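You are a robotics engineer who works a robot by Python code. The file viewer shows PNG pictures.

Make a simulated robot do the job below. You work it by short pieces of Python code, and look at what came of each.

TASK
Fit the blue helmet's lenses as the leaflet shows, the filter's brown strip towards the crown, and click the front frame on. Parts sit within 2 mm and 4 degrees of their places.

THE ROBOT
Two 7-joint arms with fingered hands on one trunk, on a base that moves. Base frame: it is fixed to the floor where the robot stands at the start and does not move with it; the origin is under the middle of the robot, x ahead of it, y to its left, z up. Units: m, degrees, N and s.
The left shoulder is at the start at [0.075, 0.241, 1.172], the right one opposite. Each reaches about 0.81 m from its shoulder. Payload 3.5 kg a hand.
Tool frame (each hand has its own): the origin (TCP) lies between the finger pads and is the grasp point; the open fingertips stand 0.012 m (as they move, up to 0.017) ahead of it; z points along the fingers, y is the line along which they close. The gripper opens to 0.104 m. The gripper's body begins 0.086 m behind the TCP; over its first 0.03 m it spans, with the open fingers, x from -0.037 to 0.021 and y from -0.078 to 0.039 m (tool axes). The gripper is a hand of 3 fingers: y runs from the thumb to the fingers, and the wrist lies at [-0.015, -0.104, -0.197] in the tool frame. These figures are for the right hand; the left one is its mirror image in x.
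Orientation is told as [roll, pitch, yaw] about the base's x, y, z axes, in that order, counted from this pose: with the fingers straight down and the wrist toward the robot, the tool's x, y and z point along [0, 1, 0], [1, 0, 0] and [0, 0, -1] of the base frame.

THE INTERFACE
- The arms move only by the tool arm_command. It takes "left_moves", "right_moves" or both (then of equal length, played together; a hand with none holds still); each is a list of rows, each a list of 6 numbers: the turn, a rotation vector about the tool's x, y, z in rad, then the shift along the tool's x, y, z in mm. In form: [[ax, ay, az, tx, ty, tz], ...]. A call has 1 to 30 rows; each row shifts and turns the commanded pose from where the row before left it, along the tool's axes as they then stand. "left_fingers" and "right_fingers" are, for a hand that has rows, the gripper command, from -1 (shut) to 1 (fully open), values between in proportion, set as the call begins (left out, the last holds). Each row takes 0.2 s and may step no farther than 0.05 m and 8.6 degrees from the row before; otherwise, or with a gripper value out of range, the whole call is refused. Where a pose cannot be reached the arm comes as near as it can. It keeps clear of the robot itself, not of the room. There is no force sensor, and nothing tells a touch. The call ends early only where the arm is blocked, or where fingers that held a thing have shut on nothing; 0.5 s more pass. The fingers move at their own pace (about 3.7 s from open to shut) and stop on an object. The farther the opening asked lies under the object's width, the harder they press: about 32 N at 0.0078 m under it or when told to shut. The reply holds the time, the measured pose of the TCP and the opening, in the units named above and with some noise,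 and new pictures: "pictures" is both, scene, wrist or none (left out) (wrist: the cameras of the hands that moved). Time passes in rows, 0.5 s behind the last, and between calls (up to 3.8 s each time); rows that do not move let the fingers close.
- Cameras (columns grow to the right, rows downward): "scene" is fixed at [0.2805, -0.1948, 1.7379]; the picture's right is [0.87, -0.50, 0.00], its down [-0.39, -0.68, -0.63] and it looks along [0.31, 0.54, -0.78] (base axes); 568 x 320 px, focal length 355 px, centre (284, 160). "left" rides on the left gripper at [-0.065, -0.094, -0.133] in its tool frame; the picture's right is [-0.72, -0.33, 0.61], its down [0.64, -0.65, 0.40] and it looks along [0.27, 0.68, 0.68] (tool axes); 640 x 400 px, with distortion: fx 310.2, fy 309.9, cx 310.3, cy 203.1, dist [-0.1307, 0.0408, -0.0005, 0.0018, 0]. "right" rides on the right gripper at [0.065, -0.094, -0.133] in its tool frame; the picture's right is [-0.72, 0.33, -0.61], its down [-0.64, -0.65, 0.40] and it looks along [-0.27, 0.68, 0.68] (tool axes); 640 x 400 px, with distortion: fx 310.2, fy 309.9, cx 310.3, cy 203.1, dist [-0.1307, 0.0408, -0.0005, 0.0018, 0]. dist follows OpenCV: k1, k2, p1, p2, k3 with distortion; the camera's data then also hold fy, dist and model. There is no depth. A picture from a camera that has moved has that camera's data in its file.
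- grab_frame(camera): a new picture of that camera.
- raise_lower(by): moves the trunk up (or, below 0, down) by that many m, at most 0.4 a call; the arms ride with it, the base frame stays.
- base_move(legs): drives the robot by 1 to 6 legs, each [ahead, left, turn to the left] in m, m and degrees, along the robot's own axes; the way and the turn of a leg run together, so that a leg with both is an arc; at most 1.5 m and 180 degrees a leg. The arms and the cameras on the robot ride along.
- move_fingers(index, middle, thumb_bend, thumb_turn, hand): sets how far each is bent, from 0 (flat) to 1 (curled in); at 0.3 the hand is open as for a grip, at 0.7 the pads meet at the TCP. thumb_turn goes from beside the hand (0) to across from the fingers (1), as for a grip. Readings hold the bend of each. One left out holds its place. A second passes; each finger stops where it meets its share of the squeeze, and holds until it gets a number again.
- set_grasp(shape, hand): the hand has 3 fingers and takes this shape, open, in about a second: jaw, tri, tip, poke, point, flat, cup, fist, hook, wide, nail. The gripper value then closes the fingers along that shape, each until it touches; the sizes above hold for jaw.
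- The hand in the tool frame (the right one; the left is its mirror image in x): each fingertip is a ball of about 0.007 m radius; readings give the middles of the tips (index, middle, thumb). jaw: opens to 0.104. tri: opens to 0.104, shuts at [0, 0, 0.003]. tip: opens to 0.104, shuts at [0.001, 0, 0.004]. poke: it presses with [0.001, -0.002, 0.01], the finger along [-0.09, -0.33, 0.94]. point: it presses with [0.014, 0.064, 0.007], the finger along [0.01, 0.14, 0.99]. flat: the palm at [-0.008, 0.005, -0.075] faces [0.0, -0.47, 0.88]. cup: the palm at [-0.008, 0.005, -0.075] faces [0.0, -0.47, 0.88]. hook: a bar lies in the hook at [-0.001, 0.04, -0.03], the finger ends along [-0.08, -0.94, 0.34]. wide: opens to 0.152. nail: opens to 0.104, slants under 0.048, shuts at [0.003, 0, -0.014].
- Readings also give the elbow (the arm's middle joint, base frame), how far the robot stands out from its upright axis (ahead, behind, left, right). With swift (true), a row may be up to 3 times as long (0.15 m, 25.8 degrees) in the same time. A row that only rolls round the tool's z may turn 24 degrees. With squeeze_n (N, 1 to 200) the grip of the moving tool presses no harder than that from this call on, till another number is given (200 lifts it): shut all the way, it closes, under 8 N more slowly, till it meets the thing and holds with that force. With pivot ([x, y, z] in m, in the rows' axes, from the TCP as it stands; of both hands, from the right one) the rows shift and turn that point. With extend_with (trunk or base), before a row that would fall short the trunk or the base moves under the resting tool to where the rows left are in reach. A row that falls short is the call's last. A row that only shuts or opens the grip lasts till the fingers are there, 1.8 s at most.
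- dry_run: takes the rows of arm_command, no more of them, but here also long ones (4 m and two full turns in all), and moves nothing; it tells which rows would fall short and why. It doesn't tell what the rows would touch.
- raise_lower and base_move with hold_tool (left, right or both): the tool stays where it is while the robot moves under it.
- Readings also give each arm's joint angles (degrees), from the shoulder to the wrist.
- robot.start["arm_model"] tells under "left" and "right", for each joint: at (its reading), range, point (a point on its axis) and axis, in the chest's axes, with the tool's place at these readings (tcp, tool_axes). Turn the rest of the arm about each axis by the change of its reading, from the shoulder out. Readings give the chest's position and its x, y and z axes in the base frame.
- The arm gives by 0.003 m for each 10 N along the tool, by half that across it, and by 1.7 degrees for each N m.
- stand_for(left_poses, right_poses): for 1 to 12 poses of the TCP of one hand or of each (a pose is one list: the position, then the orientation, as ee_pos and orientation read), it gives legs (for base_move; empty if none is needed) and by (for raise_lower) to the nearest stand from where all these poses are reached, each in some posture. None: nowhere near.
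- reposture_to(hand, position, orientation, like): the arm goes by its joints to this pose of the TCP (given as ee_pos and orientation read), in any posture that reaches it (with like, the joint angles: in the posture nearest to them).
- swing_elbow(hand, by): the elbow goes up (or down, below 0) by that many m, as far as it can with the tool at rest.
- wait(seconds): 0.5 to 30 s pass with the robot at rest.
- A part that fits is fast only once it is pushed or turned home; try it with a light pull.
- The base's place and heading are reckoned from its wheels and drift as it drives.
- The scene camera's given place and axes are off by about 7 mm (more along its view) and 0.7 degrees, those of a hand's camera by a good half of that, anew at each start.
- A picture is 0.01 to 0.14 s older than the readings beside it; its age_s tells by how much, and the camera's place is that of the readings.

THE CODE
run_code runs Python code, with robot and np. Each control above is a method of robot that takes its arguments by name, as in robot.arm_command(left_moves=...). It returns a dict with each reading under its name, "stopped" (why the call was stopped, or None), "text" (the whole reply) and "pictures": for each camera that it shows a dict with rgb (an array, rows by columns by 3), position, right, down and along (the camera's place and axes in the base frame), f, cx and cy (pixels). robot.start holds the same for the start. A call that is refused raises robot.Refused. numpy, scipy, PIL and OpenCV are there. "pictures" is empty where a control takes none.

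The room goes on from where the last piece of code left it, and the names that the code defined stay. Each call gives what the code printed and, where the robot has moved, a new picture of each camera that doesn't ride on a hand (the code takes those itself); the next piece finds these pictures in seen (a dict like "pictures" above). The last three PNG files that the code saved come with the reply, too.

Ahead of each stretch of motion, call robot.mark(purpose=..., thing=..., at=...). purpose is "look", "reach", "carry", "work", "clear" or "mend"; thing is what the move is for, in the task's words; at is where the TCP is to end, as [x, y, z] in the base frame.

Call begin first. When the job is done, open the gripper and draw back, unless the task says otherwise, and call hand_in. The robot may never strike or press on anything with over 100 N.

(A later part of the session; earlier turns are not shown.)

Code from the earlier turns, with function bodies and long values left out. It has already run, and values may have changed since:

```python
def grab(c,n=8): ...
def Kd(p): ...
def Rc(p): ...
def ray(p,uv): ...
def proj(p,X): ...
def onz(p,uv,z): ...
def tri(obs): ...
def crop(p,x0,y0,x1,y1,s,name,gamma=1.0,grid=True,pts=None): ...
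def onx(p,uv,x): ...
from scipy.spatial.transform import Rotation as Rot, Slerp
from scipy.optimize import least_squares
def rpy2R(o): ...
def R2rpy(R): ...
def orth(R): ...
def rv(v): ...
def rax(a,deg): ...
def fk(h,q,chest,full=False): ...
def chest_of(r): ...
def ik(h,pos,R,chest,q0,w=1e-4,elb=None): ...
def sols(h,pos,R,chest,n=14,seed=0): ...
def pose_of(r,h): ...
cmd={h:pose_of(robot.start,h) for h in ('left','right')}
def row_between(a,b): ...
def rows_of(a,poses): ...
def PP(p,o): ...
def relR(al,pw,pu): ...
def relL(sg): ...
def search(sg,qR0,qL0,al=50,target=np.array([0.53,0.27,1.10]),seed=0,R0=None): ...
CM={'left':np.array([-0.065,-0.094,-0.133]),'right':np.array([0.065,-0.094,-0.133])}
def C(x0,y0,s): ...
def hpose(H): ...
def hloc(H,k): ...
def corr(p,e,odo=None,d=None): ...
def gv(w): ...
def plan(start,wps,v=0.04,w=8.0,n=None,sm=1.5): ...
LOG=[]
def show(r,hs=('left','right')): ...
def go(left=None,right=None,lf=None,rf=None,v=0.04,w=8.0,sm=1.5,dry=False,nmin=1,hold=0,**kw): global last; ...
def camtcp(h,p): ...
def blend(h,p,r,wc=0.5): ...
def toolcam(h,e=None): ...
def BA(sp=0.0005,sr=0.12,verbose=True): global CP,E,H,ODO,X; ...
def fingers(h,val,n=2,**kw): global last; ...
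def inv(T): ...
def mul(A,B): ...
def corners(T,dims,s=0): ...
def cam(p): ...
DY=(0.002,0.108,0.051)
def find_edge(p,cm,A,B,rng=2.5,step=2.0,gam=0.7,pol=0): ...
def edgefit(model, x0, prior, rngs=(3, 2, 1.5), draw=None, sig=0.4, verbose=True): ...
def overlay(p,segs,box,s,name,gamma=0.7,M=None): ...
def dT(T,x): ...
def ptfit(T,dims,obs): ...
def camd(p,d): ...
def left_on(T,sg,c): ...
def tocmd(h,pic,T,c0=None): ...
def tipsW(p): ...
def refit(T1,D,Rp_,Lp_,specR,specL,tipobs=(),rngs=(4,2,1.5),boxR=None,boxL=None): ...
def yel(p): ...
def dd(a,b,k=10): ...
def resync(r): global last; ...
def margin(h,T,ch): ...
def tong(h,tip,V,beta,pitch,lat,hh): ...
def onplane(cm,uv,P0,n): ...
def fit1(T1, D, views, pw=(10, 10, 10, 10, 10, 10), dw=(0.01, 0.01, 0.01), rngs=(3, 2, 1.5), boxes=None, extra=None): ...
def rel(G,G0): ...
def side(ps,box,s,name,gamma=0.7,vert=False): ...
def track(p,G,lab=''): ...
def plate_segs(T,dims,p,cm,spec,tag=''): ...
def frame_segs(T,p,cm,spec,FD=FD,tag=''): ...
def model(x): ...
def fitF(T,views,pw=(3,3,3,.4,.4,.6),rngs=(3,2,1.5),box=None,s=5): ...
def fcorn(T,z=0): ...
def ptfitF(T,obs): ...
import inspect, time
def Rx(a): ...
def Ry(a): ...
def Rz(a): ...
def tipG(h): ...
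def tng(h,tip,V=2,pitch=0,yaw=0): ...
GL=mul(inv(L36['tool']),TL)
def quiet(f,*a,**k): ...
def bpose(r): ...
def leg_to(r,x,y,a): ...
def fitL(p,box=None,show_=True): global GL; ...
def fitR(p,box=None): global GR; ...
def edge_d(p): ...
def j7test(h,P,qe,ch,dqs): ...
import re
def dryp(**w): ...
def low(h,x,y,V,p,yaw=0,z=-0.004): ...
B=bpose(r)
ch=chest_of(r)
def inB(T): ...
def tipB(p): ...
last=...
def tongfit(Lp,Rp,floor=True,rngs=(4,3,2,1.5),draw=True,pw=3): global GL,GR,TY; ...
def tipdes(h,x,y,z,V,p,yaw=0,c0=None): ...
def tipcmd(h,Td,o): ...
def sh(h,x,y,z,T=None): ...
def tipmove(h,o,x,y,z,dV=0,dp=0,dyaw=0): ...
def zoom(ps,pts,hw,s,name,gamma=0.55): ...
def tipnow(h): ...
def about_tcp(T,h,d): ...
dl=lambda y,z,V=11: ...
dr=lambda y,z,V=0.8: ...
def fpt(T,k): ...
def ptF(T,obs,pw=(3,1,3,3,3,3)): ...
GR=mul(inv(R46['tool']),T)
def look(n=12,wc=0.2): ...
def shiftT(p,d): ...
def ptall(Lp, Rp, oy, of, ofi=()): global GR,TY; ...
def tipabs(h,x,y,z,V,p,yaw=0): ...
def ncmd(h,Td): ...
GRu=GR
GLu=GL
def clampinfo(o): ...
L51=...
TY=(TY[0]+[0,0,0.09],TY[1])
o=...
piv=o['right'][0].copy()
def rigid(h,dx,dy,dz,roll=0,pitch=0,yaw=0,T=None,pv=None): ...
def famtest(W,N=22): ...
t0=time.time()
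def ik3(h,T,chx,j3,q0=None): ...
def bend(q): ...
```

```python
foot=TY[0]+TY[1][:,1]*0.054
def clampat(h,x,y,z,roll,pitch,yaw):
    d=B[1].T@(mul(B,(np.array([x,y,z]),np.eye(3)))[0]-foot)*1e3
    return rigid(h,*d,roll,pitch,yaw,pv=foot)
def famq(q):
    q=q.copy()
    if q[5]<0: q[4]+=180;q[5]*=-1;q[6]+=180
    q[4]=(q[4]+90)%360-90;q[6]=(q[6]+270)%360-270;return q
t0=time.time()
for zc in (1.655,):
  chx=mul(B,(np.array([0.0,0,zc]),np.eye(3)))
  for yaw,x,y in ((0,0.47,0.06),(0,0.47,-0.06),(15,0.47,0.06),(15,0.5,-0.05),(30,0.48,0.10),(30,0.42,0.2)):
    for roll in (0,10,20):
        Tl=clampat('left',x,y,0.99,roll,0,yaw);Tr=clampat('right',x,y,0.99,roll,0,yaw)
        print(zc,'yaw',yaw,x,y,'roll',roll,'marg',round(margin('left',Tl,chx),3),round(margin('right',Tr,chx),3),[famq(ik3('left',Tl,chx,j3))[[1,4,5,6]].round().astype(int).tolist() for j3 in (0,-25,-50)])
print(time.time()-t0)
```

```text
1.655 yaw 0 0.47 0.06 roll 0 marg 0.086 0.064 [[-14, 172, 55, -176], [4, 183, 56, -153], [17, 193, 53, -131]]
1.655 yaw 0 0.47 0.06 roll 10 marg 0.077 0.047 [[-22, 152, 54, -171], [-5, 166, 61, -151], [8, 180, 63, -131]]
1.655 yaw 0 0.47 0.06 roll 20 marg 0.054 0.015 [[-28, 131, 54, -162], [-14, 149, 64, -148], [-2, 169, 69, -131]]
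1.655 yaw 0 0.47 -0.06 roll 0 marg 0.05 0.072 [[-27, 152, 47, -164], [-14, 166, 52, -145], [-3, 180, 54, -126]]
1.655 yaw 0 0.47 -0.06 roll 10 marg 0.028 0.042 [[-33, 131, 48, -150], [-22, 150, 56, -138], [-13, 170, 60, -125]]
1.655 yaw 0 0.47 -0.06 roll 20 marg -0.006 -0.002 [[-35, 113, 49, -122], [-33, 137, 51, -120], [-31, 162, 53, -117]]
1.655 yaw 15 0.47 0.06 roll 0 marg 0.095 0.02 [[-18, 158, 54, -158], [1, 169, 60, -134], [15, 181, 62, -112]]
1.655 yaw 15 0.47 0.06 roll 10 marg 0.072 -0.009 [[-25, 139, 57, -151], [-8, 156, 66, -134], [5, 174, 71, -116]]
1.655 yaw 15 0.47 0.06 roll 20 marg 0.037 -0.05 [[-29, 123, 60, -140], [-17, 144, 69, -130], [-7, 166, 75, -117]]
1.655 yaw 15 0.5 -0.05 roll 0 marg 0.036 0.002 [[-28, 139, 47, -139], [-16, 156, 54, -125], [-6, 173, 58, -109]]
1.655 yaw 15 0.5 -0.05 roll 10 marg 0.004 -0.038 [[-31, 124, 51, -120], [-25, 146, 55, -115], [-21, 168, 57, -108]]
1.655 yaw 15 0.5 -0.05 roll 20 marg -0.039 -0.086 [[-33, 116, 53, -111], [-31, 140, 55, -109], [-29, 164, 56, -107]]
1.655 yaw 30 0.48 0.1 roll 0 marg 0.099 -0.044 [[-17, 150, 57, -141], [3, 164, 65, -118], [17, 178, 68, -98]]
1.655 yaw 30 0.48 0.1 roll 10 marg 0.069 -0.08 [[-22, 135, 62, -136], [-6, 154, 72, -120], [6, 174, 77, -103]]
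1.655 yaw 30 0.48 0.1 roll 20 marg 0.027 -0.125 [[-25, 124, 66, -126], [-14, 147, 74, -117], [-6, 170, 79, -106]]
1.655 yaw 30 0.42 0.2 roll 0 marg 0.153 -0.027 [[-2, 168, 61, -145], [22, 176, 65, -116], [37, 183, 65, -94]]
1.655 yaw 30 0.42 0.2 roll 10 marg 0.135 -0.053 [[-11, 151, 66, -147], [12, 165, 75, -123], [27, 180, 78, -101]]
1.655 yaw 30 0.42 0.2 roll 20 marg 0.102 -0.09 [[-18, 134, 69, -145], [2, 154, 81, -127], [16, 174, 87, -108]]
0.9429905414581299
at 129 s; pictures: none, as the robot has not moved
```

```python
g=np.random.default_rng(1);RES=[];t0=time.time()
while time.time()-t0<100:
    w1=(0,0,g.uniform(-60,0),g.uniform(-18,0),g.uniform(-16,0),0)
    w2=(g.uniform(0,30),0,g.uniform(-50,20),g.uniform(-28,-12),g.uniform(-8,6),g.uniform(-20,0))
    w3=(g.uniform(30,80),0,g.uniform(10,70),w2[3]+g.uniform(0,8),g.uniform(2,12),w2[5])
    W=[w1,w2,w3];N=min(28,plan(cmd['left'],[rigid('left',*w) for w in W],0.025,4,'len',1.0))
    a=famtest(W,N);RES.append((a,W,N))
    if 'joint 5' not in a or f'row {N+1}' not in a: print(a,N,np.round(W).astype(int).tolist())
print(len(RES))
```

```text
0, 0, -19, -10, -10, 0], [8, 0, -2, -26, 3, -14], [59, 0, 65, -21, 11, -14]]
OK 10 [[0, 0, -55, -9, -6, 0], [5, 0, -1, -17, -2, -4], [30, 0, 66, -17, 10, -4]]
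OK 12 [[0, 0, -51, -18, -6, 0], [16, 0, 2, -14, -1, -9], [59, 0, 30, -8, 10, -9]]
OK 14 [[0, 0, -50, -6, -13, 0], [9, 0, -10, -21, 0, -15], [68, 0, 17, -21, 4, -15]]
OK 12 [[0, 0, -30, -3, -11, 0], [3, 0, 19, -17, -4, -15], [38, 0, 17, -11, 3, -15]]
row 8: the arm is stretched 13 [[0, 0, -19, -11, -6, 0], [11, 0, -42, -28, 4, -3], [37, 0, 27, -24, 11, -3]]
OK 15 [[0, 0, -38, -8, -16, 0], [2, 0, 2, -20, -7, -6], [40, 0, 64, -12, 11, -6]]
row 8: the arm is stretched 13 [[0, 0, -49, -7, -2, 0], [19, 0, -45, -24, 1, -12], [38, 0, 44, -17, 9, -12]]
OK 14 [[0, 0, -44, -15, -14, 0], [8, 0, -9, -13, -4, -5], [77, 0, 32, -7, 12, -5]]
OK 12 [[0, 0, -45, -8, -2, 0], [4, 0, -45, -18, 0, -2], [63, 0, 64, -14, 8, -2]]
OK 12 [[0, 0, -11, -11, -10, 0], [21, 0, -46, -21, -6, -11], [31, 0, 13, -16, 5, -11]]
OK 13 [[0, 0, -18, -8, -8, 0], [26, 0, -47, -13, -7, -19], [78, 0, 20, -9, 6, -19]]
OK 11 [[0, 0, -44, -9, -2, 0], [13, 0, -6, -13, -2, -13], [54, 0, 58, -7, 12, -13]]
OK 11 [[0, 0, -40, -1, -10, 0], [0, 0, -5, -13, -5, -2], [72, 0, 29, -7, 5, -2]]
OK 17 [[0, 0, -22, -9, -13, 0], [13, 0, -22, -27, 4, -14], [46, 0, 67, -24, 6, -14]]
OK 11 [[0, 0, -10, -12, -1, 0], [14, 0, -24, -23, -4, -1], [54, 0, 14, -22, 10, -1]]
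row 4: the arm would meet the robo 16 [[0, 0, -6, -1, -15, 0], [8, 0, 8, -15, 4, -17], [68, 0, 54, -8, 6, -17]]
OK 14 [[0, 0, -21, -14, -4, 0], [1, 0, 10, -17, -4, -16], [54, 0, 54, -10, 12, -16]]
OK 14 [[0, 0, -28, -13, -14, 0], [22, 0, -8, -24, -1, -12], [70, 0, 15, -23, 4, -12]]
OK 13 [[0, 0, -31, -12, -7, 0], [15, 0, -26, -17, 0, -17], [49, 0, 46, -12, 7, -17]]
OK 13 [[0, 0, -49, -3, -8, 0], [19, 0, 11, -27, -6, -5], [35, 0, 10, -19, 2, -5]]
OK 14 [[0, 0, -8, 0, -10, 0], [19, 0, -42, -12, 5, -14], [34, 0, 57, -4, 3, -14]]
OK 16 [[0, 0, -6, -2, -13, 0], [5, 0, -36, -24, -2, -16], [46, 0, 44, -19, 12, -16]]
OK 13 [[0, 0, -51, -2, -12, 0], [6, 0, 12, -19, 2, -2], [68, 0, 55, -16, 5, -2]]
OK 13 [[0, 0, -30, -11, -13, 0], [22, 0, 4, -13, 1, -10], [48, 0, 34, -7, 9, -10]]
OK 10 [[0, 0, -54, -7, -2, 0], [25, 0, -23, -15, 4, -8], [74, 0, 19, -7, 10, -8]]
OK 12 [[0, 0, -36, -4, -8, 0], [24, 0, -27, -18, -7, 0], [66, 0, 64, -12, 9, 0]]
OK 12 [[0, 0, -6, 0, -10, 0], [9, 0, 3, -20, 6, -9], [35, 0, 13, -14, 5, -9]]
OK 13 [[0, 0, -43, -6, -12, 0], [11, 0, -23, -16, 2, -2], [44, 0, 70, -11, 6, -2]]
OK 11 [[0, 0, -4, -15, -1, 0], [1, 0, -39, -19, -4, -5], [60, 0, 25, -16, 2, -5]]
OK 12 [[0, 0, -6, -17, -11, 0], [27, 0, -14, -19, 1, -6], [46, 0, 17, -14, 7, -6]]
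OK 13 [[0, 0, -23, -1, -7, 0], [6, 0, -26, -14, -4, -14], [77, 0, 39, -8, 11, -14]]
OK 13 [[0, 0, -9, -18, -8, 0], [21, 0, -40, -25, 3, -5], [79, 0, 13, -25, 12, -5]]
OK 11 [[0, 0, -18, -16, -5, 0], [19, 0, -2, -15, 2, -9], [49, 0, 22, -7, 6, -9]]
OK 11 [[0, 0, -44, -6, -5, 0], [18, 0, 11, -18, -3, -18], [36, 0, 40, -16, 3, -18]]
OK 11 [[0, 0, -10, -10, -4, 0], [26, 0, -46, -13, 0, -13], [54, 0, 23, -10, 8, -13]]
OK 14 [[0, 0, -48, -10, -11, 0], [23, 0, -33, -16, -8, -11], [54, 0, 34, -12, 10, -11]]
OK 14 [[0, 0, -29, -3, -4, 0], [6, 0, -29, -25, 3, -18], [73, 0, 43, -22, 8, -18]]
OK 13 [[0, 0, -28, -7, -7, 0], [9, 0, 13, -18, 6, -17], [77, 0, 48, -13, 11, -17]]
row 8: the arm is stretched 13 [[0, 0, -56, -15, -7, 0], [9, 0, -49, -23, 2, -6], [31, 0, 29, -16, 9, -6]]
OK 12 [[0, 0, -23, 0, -11, 0], [2, 0, -7, -18, 0, -1], [64, 0, 14, -13, 3, -1]]
OK 15 [[0, 0, -26, -9, -16, 0], [6, 0, -21, -23, -6, -8], [77, 0, 12, -17, 6, -8]]
OK 14 [[0, 0, -44, -4, -1, 0], [29, 0, 15, -26, -8, -5], [68, 0, 19, -21, 8, -5]]
row 7: the arm is stretched 14 [[0, 0, -37, -15, -11, 0], [8, 0, -49, -24, -5, -6], [62, 0, 51, -21, 8, -6]]
OK 11 [[0, 0, -53, -4, -1, 0], [23, 0, 1, -19, 3, -11], [43, 0, 57, -15, 11, -11]]
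OK 14 [[0, 0, -25, -8, -15, 0], [7, 0, 0, -21, 5, -8], [43, 0, 25, -19, 4, -8]]
OK 14 [[0, 0, -28, -16, -7, 0], [13, 0, 12, -14, -4, -16], [51, 0, 40, -8, 12, -16]]
OK 13 [[0, 0, -6, -11, -7, 0], [17, 0, 12, -26, 3, -15], [35, 0, 69, -24, 9, -15]]
OK 13 [[0, 0, -38, -13, -7, 0], [7, 0, -33, -27, 2, -2], [30, 0, 27, -20, 8, -2]]
row 7: the arm is stretched 15 [[0, 0, -52, -14, -13, 0], [1, 0, -41, -26, -1, -5], [56, 0, 49, -19, 10, -5]]
OK 12 [[0, 0, -54, -18, -1, 0], [8, 0, 10, -25, 4, -11], [31, 0, 69, -24, 2, -11]]
OK 16 [[0, 0, -12, -12, -15, 0], [0, 0, -22, -26, -3, -6], [78, 0, 28, -22, 9, -6]]
OK 8 [[0, 0, -12, -9, -3, 0], [14, 0, 2, -18, -1, -3], [46, 0, 32, -14, 3, -3]]
OK 12 [[0, 0, -25, -18, -2, 0], [10, 0, 12, -26, 2, -8], [58, 0, 64, -25, 11, -8]]
OK 14 [[0, 0, -43, -13, -5, 0], [12, 0, -41, -19, 4, -20], [50, 0, 21, -13, 10, -20]]
OK 15 [[0, 0, -52, -3, -11, 0], [22, 0, -41, -20, 1, -10], [64, 0, 57, -13, 8, -10]]
OK 12 [[0, 0, -49, -4, -9, 0], [21, 0, -2, -14, 0, -15], [50, 0, 47, -9, 4, -15]]
OK 13 [[0, 0, -11, -8, -7, 0], [6, 0, -16, -24, -3, -13], [60, 0, 32, -17, 10, -13]]
OK 14 [[0, 0, -1, -7, -9, 0], [12, 0, -47, -17, -4, -20], [76, 0, 24, -16, 9, -20]]
OK 11 [[0, 0, -14, -4, -6, 0], [1, 0, -13, -13, -2, -14], [58, 0, 48, -10, 10, -14]]
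OK 16 [[0, 0, -10, -18, -14, 0], [15, 0, -46, -25, 4, 0], [72, 0, 20, -18, 8, 0]]
OK 13 [[0, 0, 0, -13, -2, 0], [0, 0, -34, -14, -1, -16], [65, 0, 29, -9, 6, -16]]
OK 12 [[0, 0, -55, -17, -1, 0], [26, 0, -18, -24, -6, -1], [57, 0, 10, -19, 10, -1]]
row 4: the arm would meet the robo 16 [[0, 0, -42, 0, -15, 0], [3, 0, -8, -21, -3, -6], [76, 0, 62, -15, 5, -6]]
OK 14 [[0, 0, -42, -15, -2, 0], [20, 0, -10, -27, 4, -17], [55, 0, 66, -24, 7, -17]]
OK 13 [[0, 0, -3, -13, -9, 0], [11, 0, -21, -21, 6, -4], [32, 0, 47, -21, 3, -4]]
OK 14 [[0, 0, -25, -7, -13, 0], [12, 0, -25, -17, -2, -12], [71, 0, 50, -16, 7, -12]]
OK 11 [[0, 0, -47, -13, -6, 0], [26, 0, -25, -20, -7, -5], [39, 0, 34, -17, 7, -5]]
OK 10 [[0, 0, -42, -10, -9, 0], [18, 0, -2, -19, 2, -2], [53, 0, 12, -13, 7, -2]]
OK 15 [[0, 0, -13, -3, -15, 0], [12, 0, 2, -21, -2, -10], [79, 0, 24, -19, 10, -10]]
OK 12 [[0, 0, -10, -17, -6, 0], [26, 0, 0, -26, -6, -11], [49, 0, 20, -21, 4, -11]]
OK 12 [[0, 0, -55, -9, -1, 0], [5, 0, -36, -20, 5, -11], [41, 0, 44, -17, 3, -11]]
OK 13 [[0, 0, -22, -10, -1, 0], [12, 0, -39, -23, -1, -14], [51, 0, 52, -17, 8, -14]]
OK 13 [[0, 0, -31, -16, -5, 0], [7, 0, 2, -13, 4, -14], [53, 0, 37, -7, 6, -14]]
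row 11: joint 3, 5 at its end (1 i 10 [[0, 0, -39, -7, -7, 0], [25, 0, 15, -14, 6, -8], [51, 0, 52, -7, 9, -8]]
OK 13 [[0, 0, -25, -15, -4, 0], [27, 0, -18, -14, 0, -15], [79, 0, 55, -6, 8, -15]]
OK 13 [[0, 0, -15, -13, -8, 0], [12, 0, -2, -13, 0, -20], [46, 0, 42, -7, 8, -20]]
OK 12 [[0, 0, -48, -7, -2, 0], [16, 0, 9, -19, -7, -1], [32, 0, 27, -14, 10, -1]]
OK 11 [[0, 0, -47, -2, -5, 0], [3, 0, -19, -14, -2, -3], [40, 0, 62, -8, 2, -3]]
row 11: joint 3, 5 at its end (1 i 10 [[0, 0, -54, -5, -3, 0], [11, 0, -31, -12, 4, 0], [39, 0, 41, -12, 9, 0]]
OK 14 [[0, 0, -36, -16, -14, 0], [27, 0, 11, -13, 5, -9], [56, 0, 45, -7, 4, -9]]
OK 13 [[0, 0, -33, -11, -3, 0], [1, 0, -5, -27, 0, -16], [79, 0, 18, -24, 4, -16]]
OK 16 [[0, 0, -44, -6, -15, 0], [19, 0, -14, -27, 5, -10], [33, 0, 43, -24, 3, -10]]
OK 14 [[0, 0, -13, -2, -5, 0], [14, 0, 8, -28, -5, -8], [40, 0, 50, -24, 10, -8]]
OK 11 [[0, 0, -1, -17, -4, 0], [2, 0, -12, -22, -1, -5], [30, 0, 48, -15, 11, -5]]
OK 15 [[0, 0, -29, -6, -14, 0], [6, 0, 18, -27, 5, -15], [57, 0, 24, -27, 11, -15]]
row 8: the arm is stretched 12 [[0, 0, -22, -2, -6, 0], [22, 0, -42, -28, -7, -3], [32, 0, 16, -27, 3, -3]]
OK 11 [[0, 0, -40, -7, -1, 0], [5, 0, -47, -13, -6, -5], [76, 0, 35, -5, 5, -5]]
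OK 13 [[0, 0, -50, -3, -5, 0], [9, 0, -47, -23, 1, -9], [44, 0, 35, -21, 3, -9]]
OK 8 [[0, 0, -22, -8, -2, 0], [24, 0, -22, -16, 1, -2], [41, 0, 28, -12, 3, -2]]
OK 10 [[0, 0, -25, -11, -4, 0], [24, 0, -43, -12, 3, -5], [42, 0, 25, -5, 2, -5]]
OK 15 [[0, 0, -53, -7, -12, 0], [16, 0, -13, -22, 3, -16], [68, 0, 35, -14, 4, -16]]
OK 13 [[0, 0, -46, -12, -13, 0], [9, 0, -23, -16, 2, -4], [57, 0, 27, -14, 12, -4]]
358
at 129 s; pictures: scene
```

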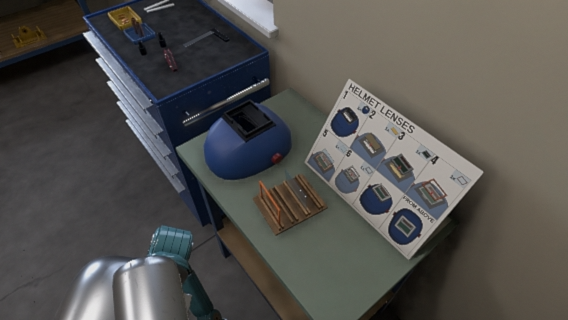

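```python
def paths(W,N):
    n=len(W)
    Pl=plan(cmd['left'],[rigid('left',w[0],w[1],w[2],w[3]-4,w[4],w[5]) for w in W],0.02,2.5,N,1.5)
    Pr=plan(cmd['right'],[rigid('right',*w,T=sh('right',-1,2,0.5)) for w in W],0.02,2.5,N,1.5)
    return Pl,Pr
def paths(W,N,sm=2.0):
    W=np.array([(0,)*6]+list(W),float);d=np.abs(np.diff(W,axis=0));T=np.r_[0,np.cumsum(np.maximum(np.linalg.norm(d[:,:3],axis=1)/18,np.linalg.norm(d[:,3:],axis=1)/2.2))]
    Pl=[];Pr=[]
    for i in range(1,N+1):
        t=np.clip(i/N*(T[-1]+sm)-np.linspace(0,sm,15),0,T[-1]);w=np.array([np.interp(t,T,W[:,k]).mean() for k in range(6)]);f=np.interp(t,T[:2],[0,1]).mean()
        Pl.append(rigid('left',*w,T=rigid('left',0,0,0,-4*f)));Pr.append(rigid('right',*w,T=sh('right',-1*f,2*f,0.5*f)))
    return Pl,Pr
def ft(W,N):
    Pl,Pr=paths(W,N)
    t=robot.dry_run(left_moves=rows_of(cmd['left'],Pl+[rigid('left',20,-30,170,8),rigid('left',250,60,200)]))['text'].split('\n')[0]
    m=re.search(r'\((row \d+: [^;]*)',t);return m.group(1)[:20] if m else 'OK'
for p2 in (0,-3):
  for yw in (0,-6):
    print(p2,yw,[ft([(0,-35,0,r1*0.75,p2,yw*.5),(10,-60,25,r1,p2*.5,yw),(40,-90,160,r1+3,3,yw)],20) for r1 in (-8,-10,-12,-14,-16,-18,-20)])
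```

```text
0 0 ['row 22: joint 5 at i', 'row 22: joint 5 at i', 'row 22: joint 5 at i', 'row 22: joint 5 at i', 'row 22: joint 5 at i', 'row 22: joint 5 at i', 'row 22: joint 5 at i']
0 -6 ['row 18: joint 5 at i', 'row 19: joint 5 at i', 'row 21: joint 5 at i', 'row 22: joint 5 at i', 'row 22: joint 5 at i', 'OK', 'OK']
-3 0 ['row 22: joint 5 at i', 'row 22: joint 5 at i', 'row 22: joint 5 at i', 'row 22: joint 5 at i', 'row 22: joint 5 at i', 'row 22: joint 5 at i', 'OK']
-3 -6 ['row 18: joint 5 at i', 'row 19: joint 5 at i', 'row 21: joint 5 at i', 'row 22: joint 5 at i', 'OK', 'OK', 'OK']
at 129 s; pictures: scene
```

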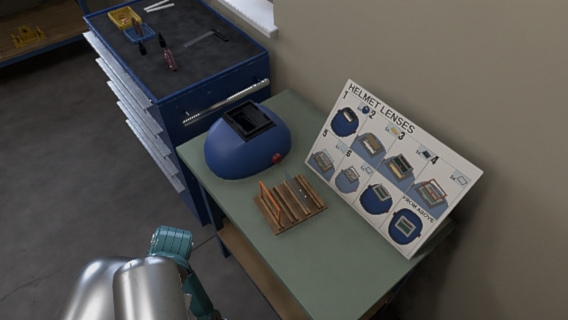

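```python
for dz in (-20,-40):
 for p2 in (-3,-7):
  for yw in (0,-6):
    print(dz,p2,yw,[ft([(0,-25,dz,r1*0.6,p2,yw*.3),(10,-55,dz+15,r1,1,yw),(35,-80,130,r1+4,4,yw)],20)[:6] for r1 in (-6,-8,-10,-12,-14,-16)])
W=[(0,-25,-30,-8.4,-5,-2),(10,-55,-15,-14,1,-6),(35,-80,130,-10,4,-6)]
Pl,Pr=paths(W,20)
for Tl,Tr in list(zip(Pl,Pr))[1::2]:
    print(round(margin('left',Tl,ch),3),round(margin('right',Tr,ch),3),[round(edge_d(Tl[0]+Tl[1]@np.array(v)),3) for v in ((0.015,-0.104,-0.197),(0.03,0.05,-0.06),(0.06,0,0.09))],bend(ik3('left',Tl,ch,-46)),bend(ik3('right',Tr,ch,-78)))
print(dryp(left=Pl,right=Pr))
```

```text
-20 -3 0 ['row 22', 'row 22', 'row 22', 'row 22', 'row 22', 'OK']
-20 -3 -6 ['row 18', 'row 19', 'row 22', 'row 22', 'OK', 'OK']
-20 -7 0 ['row 22', 'row 22', 'row 22', 'row 22', 'row 22', 'row 22']
-20 -7 -6 ['row 19', 'row 19', 'row 22', 'OK', 'OK', 'OK']
-40 -3 0 ['row 22', 'row 22', 'row 22', 'row 22', 'row 22', 'row 22']
-40 -3 -6 ['row 18', 'row 21', 'OK', 'OK', 'OK', 'OK']
-40 -7 0 ['row 22', 'row 22', 'row 22', 'row 22', 'row 22', 'row 22']
-40 -7 -6 ['row 19', 'row 19', 'row 22', 'OK', 'OK', 'OK']
0.094 0.113 [np.float64(0.192), np.float64(0.095), np.float64(0.136)] [-16.  20.] [-45.  12.]
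0.068 0.108 [np.float64(0.187), np.float64(0.097), np.float64(0.143)] [-4. 16.] [-47.  17.]
0.046 0.104 [np.float64(0.18), np.float64(0.098), np.float64(0.15)] [ 6. 13.] [-50.  21.]
0.045 0.113 [np.float64(0.165), np.float64(0.096), np.float64(0.157)] [5. 7.] [-57.  18.]
0.05 0.125 [np.float64(0.151), np.float64(0.095), np.float64(0.164)] [2. 3.] [-64.  13.]
0.078 0.151 [np.float64(0.149), np.float64(0.095), np.float64(0.165)] [-7.  2.] [-69.   9.]
0.112 0.182 [np.float64(0.149), np.float64(0.095), np.float64(0.164)] [-17.   2.] [-74.   5.]
0.146 0.211 [np.float64(0.15), np.float64(0.095), np.float64(0.163)] [-26.   3.] [-78.   0.]
0.178 0.24 [np.float64(0.15), np.float64(0.094), np.float64(0.163)] [-35.   2.] [-81.  -6.]
0.193 0.253 [np.float64(0.15), np.float64(0.094), np.float64(0.162)] [-40.   2.] [-82.  -9.]
every row is in reach
at 129 s; pictures: scene
```

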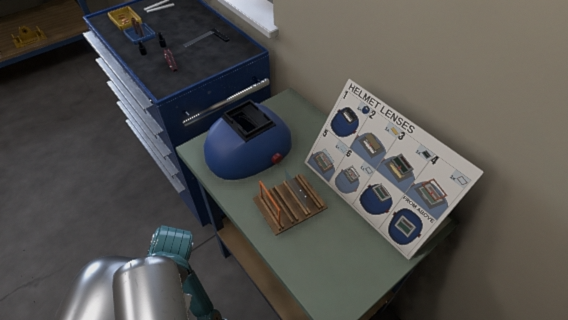

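```python
def run2(Pl,Pr,**kw):
    global last
    args=dict(left_moves=rows_of(cmd['left'],Pl),right_moves=rows_of(cmd['right'],Pr))
    d=robot.dry_run(**args)
    if 'short' in d['text']: print(d['text']);return None
    r=robot.arm_command(**args,**kw);last=r;cmd['left']=Pl[-1];cmd['right']=Pr[-1];LOG.append((r,dict(cmd)));show(r);return r
W=[(0,-25,-30,-9,-5,-2),(10,-55,-15,-15,1,-7),(35,-80,90,-12,3,-7)]
a=ft(W,19);print(a)
GYf=mul(inv(mul(L51['tool'],GL)),TY)
if a=='OK':
    Pl,Pr=paths(W,19)
    robot.mark(purpose='mend',thing='yellow inner lens',at=Pl[-1][0].tolist())
    r=run2(Pl,Pr)
    if r: L52,R52=look();fitL(L52);crop(R52,0,40,320,360,3,'a.png',0.6);crop(L52,320,60,640,360,3,'b.png',0.6)
```

```text
OK
t 133.2 stopped None
  left [0.2752 0.057  0.2915] [-24.2, 7.5, -42.2] err mm [-0.1 -1.5 -0.7] deg [-0.2  0.1  0.2] w 0.0012 q [-1.7, 5.5, -16.2, 95.0, 22.3, -33.2, 1.0] 
    tips [[-0.0071, 0.007, 0.0033], [0.0117, 0.0059, 0.0029], [0.0002, -0.011, 0.0027]] bend [0.7, 0.7, 0.68, 1.0]
  right [ 0.1716 -0.0718  0.3603] [3.4, 21.3, -35.4] err mm [ 0.4 -0.6  1. ] deg [-0.  -0.   0.1] w 0.0001 q [31.0, 30.7, -68.8, 114.7, -1.1, -79.6, 76.3] 
    tips [[0.0048, 0.0047, 0.0026], [-0.0085, 0.0042, 0.0022], [-0.0001, -0.0089, 0.0026]] bend [0.71, 0.71, 0.68, 1.0]
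filter change [-0.08  0.42  0.9  -0.11 -0.08  0.12] tip [-0.0301  0.0059  0.1219] pads [[7.3, 48.6, -16.7], [7.7, 42.6, -34.6], [-10.1, 46.9, -25.3]]
at 133 s; pictures: scene, a.png, b.png
```

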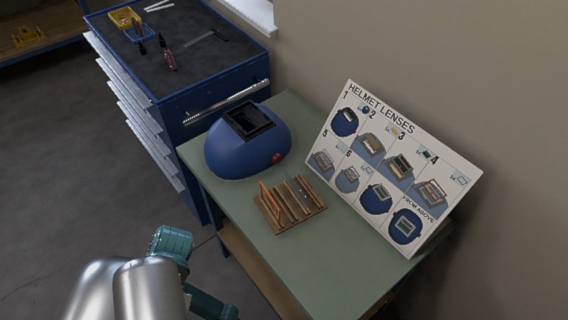

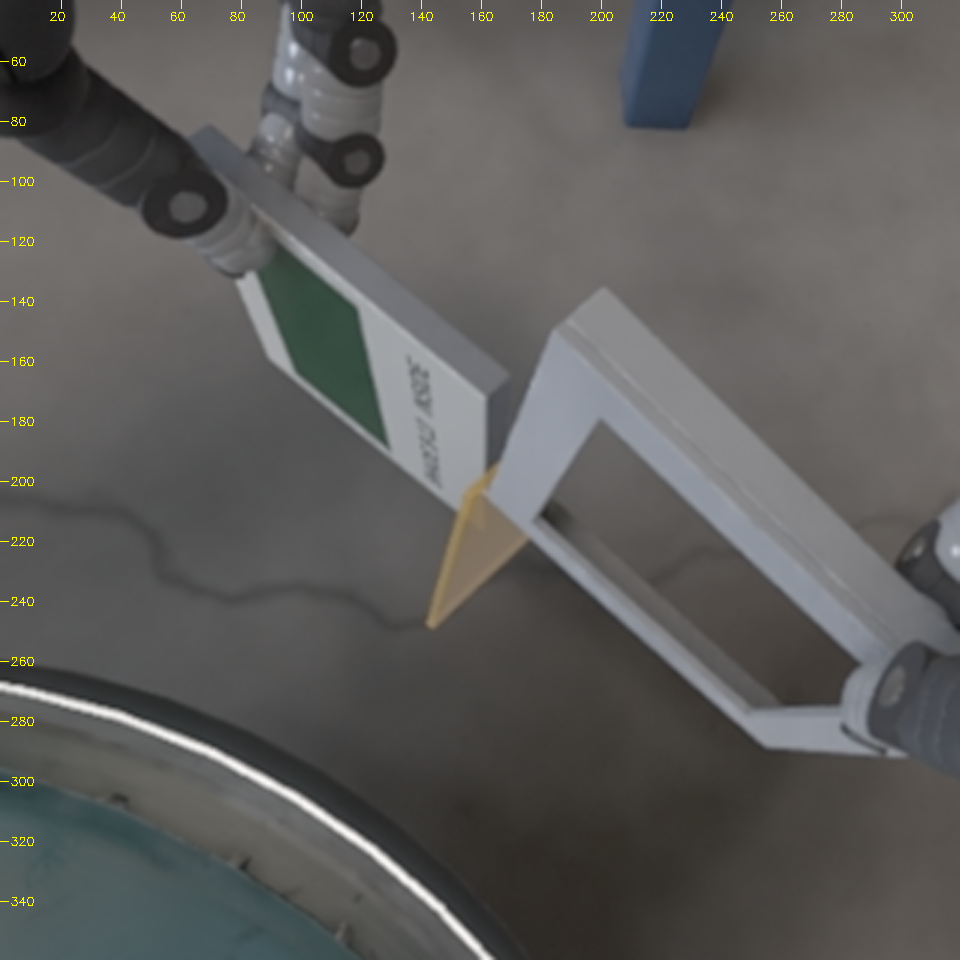

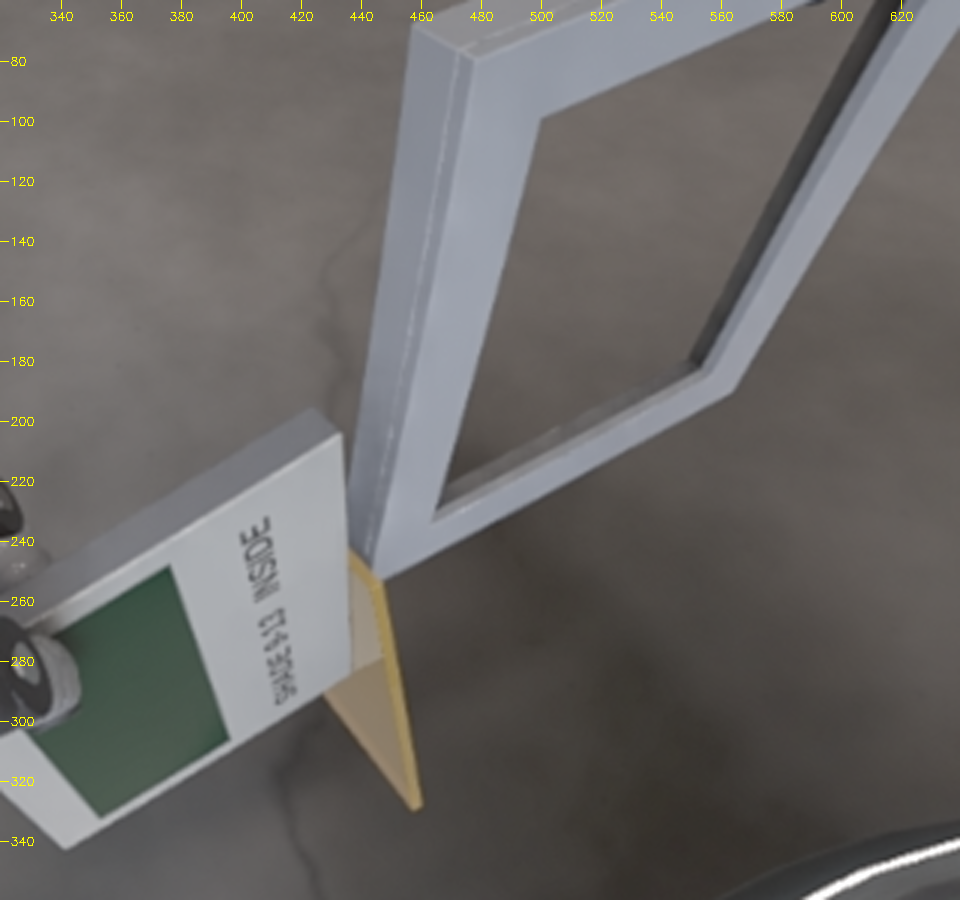

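```python
c=C(0,40,3);c2=C(320,60,3);TY=mul(mul(L52['tool'],GL),GYf)
o=ptall(L52,R52,[('R',2,-1,c(464,492)),('R',3,1,c(434,629)),('L',2,1,c2(384,581)),('L',2,-1,c2(371,590)),('L',3,-1,c2(414,811)),('L',3,1,c2(423,806))],
 [('R','FRt',c(556,331)),('R','FRb',c(605,286)),('R','NLt',c(766,747)),('R','FRi',c(602,419)),('R','FLi',c(533,520)),('R','NLi',c(748,711)),('L','FLi',c2(431,521)),('L','FRi',c2(541,118)),('L','NLi',c2(704,367)),('L','NLt',c2(733,392)),('L','FRt',c2(474,60)),('L','FRb',c2(412,25))],
 [(0,-1,c(486,398)),(0,1,c(510,374))])
print(rel(GR,GRu));clampinfo(o)
print('contact in lens',(TY[1].T@(o['right'][0]-TY[0])*1e3).round(1),'corners',((corners(TY,DY)-B[0])@B[1]).round(3))
crop(L52,400,220,490,340,8,'a.png',0.6,pts=proj(cam(L52),corners(TY,DY)));crop(R52,120,170,210,260,10,'b.png',0.6,pts=proj(cam(R52),corners(TY,DY)))
```

```text
res [ 0.4 -0.  -0.9 -0.3 -0.9  0.9  0.9 -0.5  0.7 -0.6 -0.3 -0.1 -0.6 -0.3  0.1  0.3  0.4 -1.   0.3 -0.1  0.5  0.6 -0.1  0.8  0.1 -0.1 -0.1  0.6  1.3  2.  -1.2
 -1.2  0.2 -0.2 -0.5 -0.6 -0.1 -0.  -0.   0.1] 
 cam [ 1.6  1.9  0.1 -0.   0.1 -0.1] frame change [-0.9 -0.8 -0.4  0.   0.2  0.6]
lens (array([0.3372, 0.0005, 0.1946]), array([-94.1,  18.6,  -6.4])) ends [array([319.7,  -1.3, 143.5]), array([354.7,   2.4, 245.7])]
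left tip [334.4   2.8 192.6] [-3.5  7.3 -3.9]
right tip [340.9   1.1 242.1] [ 2.6  5.3 -7.1]
[-3.68  1.9  -2.08 -1.15  2.63  3.58]
frame tip in filter tip frame [ 0.26 -4.36 49.74  6.41 -1.99 -3.2 ] 
lens centre in it [ 2.7 -2.2  2.2] normal [-0.029 -1.     0.003] long [-0.197  0.003 -0.98 ]
contact in lens [  2.3 -46.1 -11.6] corners [[ 0.344 -0.004  0.135]
 [ 0.379 -0.     0.238]
 [ 0.331  0.005  0.254]
 [ 0.296  0.001  0.152]]
at 133 s; pictures: a.png, b.png
```

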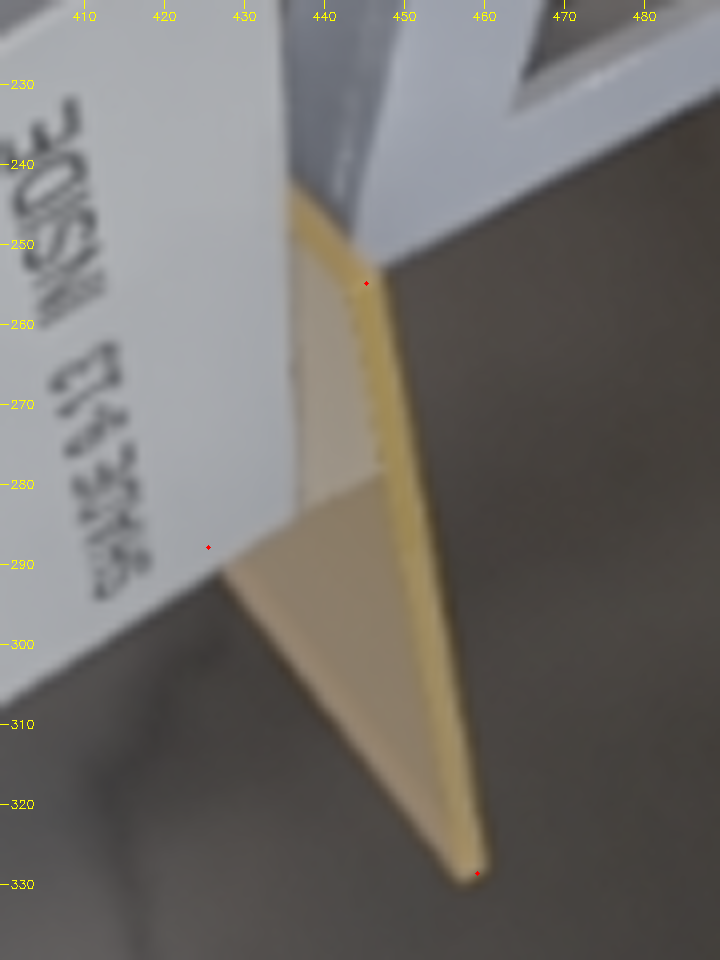

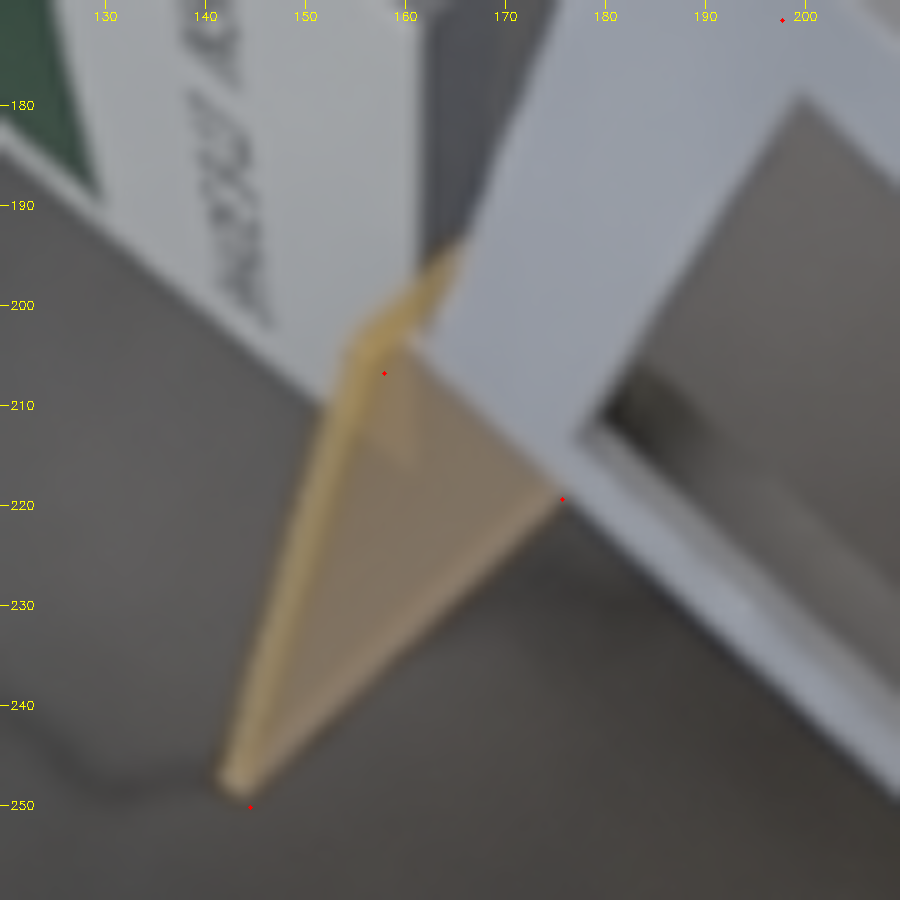

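```python
piv=o['right'][0].copy()
def paths(W,N,sm=1.0,T=None):
    W=np.array([(0,)*6]+list(W),float);d=np.abs(np.diff(W,axis=0))
    T=np.r_[0,np.cumsum(np.maximum(np.linalg.norm(d[:,:3],axis=1)/18,np.linalg.norm(d[:,3:],axis=1)/2.2))] if T is None else np.r_[0,T]
    Pl=[];Pr=[]
    for i in range(1,N+1):
        t=np.clip(i/N*(T[-1]+sm)-np.linspace(0,sm,15),0,T[-1]);w=np.array([np.interp(t,T,W[:,k]).mean() for k in range(6)])
        Pl.append(rigid('left',*w));Pr.append(rigid('right',*w))
    return Pl,Pr
TA=ncmd('left',tipabs('left',320,70,275,20,4,4));TB=ncmd('left',tipabs('left',550,157,305,12,4,4))
def ftP(Pl):
    t=robot.dry_run(left_moves=rows_of(cmd['left'],Pl+[TA,TB]))['text'].split('\n')[0]
    m=re.search(r'\((row \d+: [^;]*)',t);return m.group(1)[:26] if m else 'OK'
W=[(-10,55,-125,9,5,6),(-14,55,-135,9,5,6),(-44,55,-141,9,5,6)]
Pl,Pr=paths(W,10,1.0,[5,6.2,9])
for Tl,Tr in zip(Pl,Pr): print(round(margin('left',Tl,ch),3),round(margin('right',Tr,ch),3),bend(ik3('left',Tl,ch,-16)),bend(ik3('right',Tr,ch,-70)))
Tlow=ncmd('left',tipabs('left',293,62,20,6,13,2));print(margin('left',Tlow,ch),bend(ik3('left',Tlow,ch,-16)))
print(dryp(left=Pl,right=Pr),ftP(Pl),ftP(Pl+[Tlow,Pl[-1]]))
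```

```text
0.141 0.206 [-30. -12.] [-76.   0.]
0.123 0.179 [-28. -10.] [-69.  -2.]
0.105 0.151 [-25.  -9.] [-62.  -3.]
0.086 0.122 [-23.  -7.] [-55.  -5.]
0.067 0.092 [-20.  -6.] [-47.  -7.]
0.054 0.074 [-17.  -5.] [-42.  -7.]
0.049 0.069 [-15.  -5.] [-41.  -6.]
0.048 0.07 [-14.  -5.] [-41.  -5.]
0.048 0.071 [-13.  -4.] [-41.  -4.]
0.047 0.071 [-12.  -4.] [-40.  -3.]
0.013019963354851005 [-2. -4.]
every row is in reach OK OK
at 133 s; pictures: scene
```

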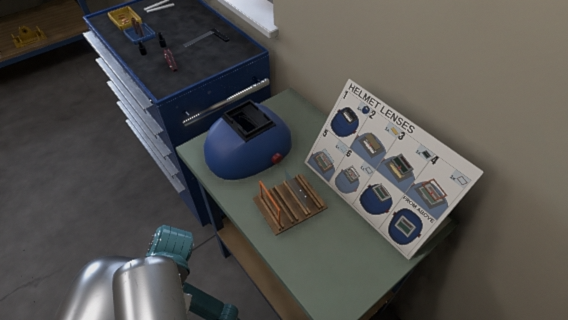

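```python
W=[(-10,55,-125,9,5,6),(-14,55,-135,9,5,6),(-44,55,-143,9,5,6)]
Pl,Pr=paths(W,9,1.0,[4.5,5.6,8.2]);GYf=mul(inv(mul(L52['tool'],GL)),TY)
robot.mark(purpose='mend',thing='yellow inner lens',at=Pl[-1][0].tolist())
r=run2(Pl,Pr)
if r: L53,R53=look();fitL(L53);crop(R53,0,40,320,360,3,'a.png',0.6);crop(L53,320,60,640,360,3,'b.png',0.6)
```

```text
t 135.4 stopped None
  left [0.2636 0.1216 0.1601] [-15.6, 13.8, -35.2] err mm [ 0.6 -2.   0.7] deg [ 0.1 -0.1 -0. ] w 0.0012 q [9.4, 4.1, -18.8, 56.9, 15.3, -11.7, 9.0] 
    tips [[-0.0071, 0.007, 0.0033], [0.0115, 0.0065, 0.003], [0.0002, -0.011, 0.0027]] bend [0.7, 0.7, 0.68, 1.0]
  right [ 0.171  -0.0258  0.2007] [13.0, 26.3, -26.0] err mm [-1.4 -0.4 -0.4] deg [-0.2 -0.  -0. ] w 0.0001 q [32.9, 16.0, -72.7, 67.7, 4.8, -39.8, 70.7] 
    tips [[0.0048, 0.0047, 0.0026], [-0.0085, 0.0042, 0.0022], [-0.0001, -0.0089, 0.0026]] bend [0.71, 0.71, 0.68, 1.0]
filter change [-0.4   1.31  0.   -0.57 -0.5   0.4 ] tip [-0.0313  0.0055  0.1205] pads [[7.9, 47.4, -16.3], [8.6, 41.5, -34.0], [-9.5, 45.9, -24.8]]
at 135 s; pictures: scene, a.png, b.png
```

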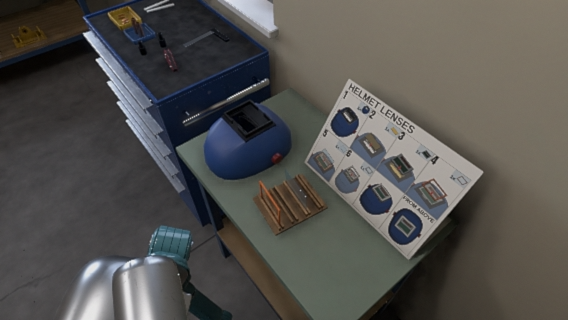

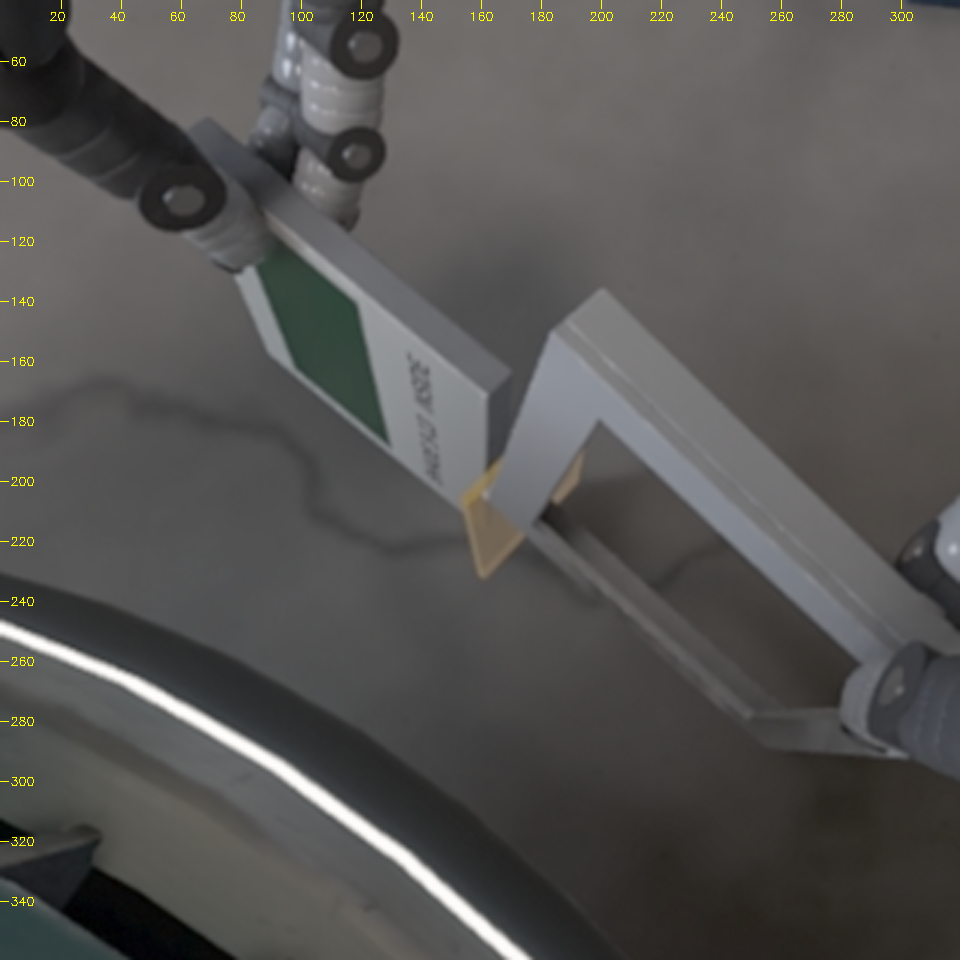

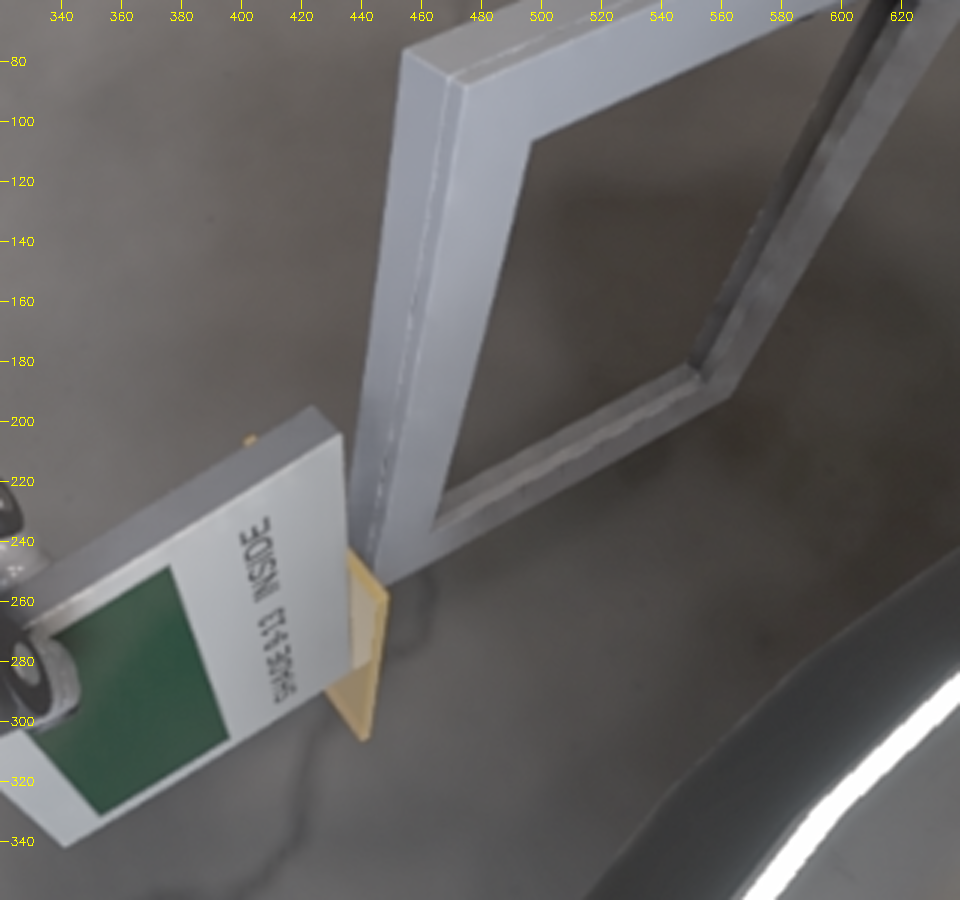

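```python
c=C(0,40,3);c2=C(320,60,3);TY=mul(mul(L53['tool'],GL),GYf)
o=ptall(L53,R53,[('R',2,-1,c(459,499)),('R',3,1,c(484,580)),('R',0,1,c(580,484)),('L',2,1,c2(390,594)),('L',1,1,c2(253,434)),('L',3,-1,c2(362,742))],
 [('R','FRt',c(553,333)),('R','FRb',c(603,288)),('R','NLt',c(767,748)),('R','FRi',c(599,421)),('R','FLi',c(533,522)),('R','NLi',c(748,712)),('L','FLi',c2(431,531)),('L','FRi',c2(532,142)),('L','NLi',c2(703,372)),('L','NLt',c2(731,397)),('L','FRt',c2(466,88)),('L','FRb',c2(403,52))],
 [(0,-1,c(487,396)),(0,1,c(512,372))])
print(rel(GR,GRu));clampinfo(o)
print('contact in lens',(TY[1].T@(o['right'][0]-TY[0])*1e3).round(1),'corners',((corners(TY,DY)-B[0])@B[1]).round(3))
```

```text
res [ 0.6 -0.2 -0.3 -0.5 -0.8 -0.4 -0.4  0.6  0.6 -0.1  0.9 -0.7 -0.6 -0.3 -0.3  0.3  0.3 -0.8  0.6 -0.2  0.6  0.9  0.1  1.1 -0.1 -0.1  0.2  0.3  0.8  2.3 -1.2
 -1.3 -0.2 -0.1 -0.3 -0.6 -0.1 -0.1 -0.1  0.1] 
 cam [ 0.4  1.1 -1.1  0.2  0.1 -0.2] frame change [-0.2  0.7  0.2  0.1 -0.1  0.4]
lens (array([0.3009, 0.0619, 0.0559]), array([-85.8,   9.5,   0.1])) ends [array([292. ,  65.8,   2.8]), array([309.8,  58. , 109.1])]
left tip [285.3  64.2  54. ] [ 4.8 12.5  2.5]
right tip [295.5  57.1  97.5] [10.5 11.3 -0.1]
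[-3.92  2.55 -1.9  -1.05  2.54  3.99]
frame tip in filter tip frame [ 0.23 -3.77 45.1   6.25 -1.57 -2.38] 
lens centre in it [14.7 -2.5  5.5] normal [-0.037 -0.999  0.002] long [ 0.056 -0.004 -0.998]
contact in lens [  1.9 -40.4 -12.2] corners [[ 0.317  0.066 -0.001]
 [ 0.335  0.058  0.105]
 [ 0.285  0.058  0.113]
 [ 0.267  0.066  0.007]]
at 135 s; pictures: none, as the robot has not moved
```

```python
GLl,GRl=GL,GR
dR=o['right'][0]-tipnow('right')[0];print('right offset',B[1].T@dR*1e3)
def about_pinch(G,ax,d):
    R=rv(G[1][:,ax]*np.radians(d));p0=np.array([0,0,0.003]);return (p0+R@(G[0]-p0),R@G[1])
GL=about_pinch(GLl,0,-4.5);GR=about_pinch(GRl,2,-3.5);print(rel(GL,GLu),rel(GR,GRu))
for h in ('left','right'):
    X=mul(inv(B),tipnow(h));print(h,'unloaded tip',(X[0]*1e3).round(1),Rot.from_matrix(X[1]).as_euler('xyz',degrees=True).round(1))
def nR(*a): T=ncmd('right',tipabs('right',*a));return (T[0]-dR,T[1])
def nL(*a): return ncmd('left',tipabs('left',*a))
wl=[nL(283,68,56,0.5,12.5,1.5),nL(283,69,40,0.5,13,0.5)]
wr=[nR(292,52,97,-13,11,0),nR(285.5,60,33,-9,9,0)]
print([round(margin('left',T_,ch)*1e3,1) for T_ in wl],[round(margin('right',T_,ch)*1e3,1) for T_ in wr],bend(ik3('left',wl[-1],ch,-18)))
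Pl=plan(cmd['left'],wl[:1],1,90,3,0.01)+plan(wl[0],wl[1:],0.003,90,7,1);Pr=plan(cmd['right'],wr[:1],1,90,3,0.01)+plan(wr[0],wr[1:],0.012,90,7,1)
Tl2=sh('left',0,-15,0,Pl[-1]);Tr2=sh('right',0,9,0,Pr[-1])
print(dryp(left=Pl+[Tl2],right=Pr+[Tr2]),margin('right',Tr2,ch),ftP(Pl+[Tl2,sh('left',0,0,40,Tl2)]),B[1].T@(Tl2[0]+Tl2[1]@CM['left']-Tr2[0]-Tr2[1]@CM['right']))
```

```text
right offset [-0.8692 -1.9668  0.0616]
[ 1.42  1.64 -0.67  1.1   2.4   2.76] [-0.46  0.79 -2.01 -1.13  2.5   0.49]
left unloaded tip [286.1  56.6  58.6] [ 0.2 12.6  2.6]
right unloaded tip [297.7  65.1 104. ] [14.2 11.5 -0.3]
[np.float64(44.1), np.float64(27.9)] [np.float64(68.7), np.float64(13.9)] [-7. -6.]
every row is in reach 0.011306853124729788 OK [-0.017   0.0873 -0.0016]
at 135 s; pictures: scene
```

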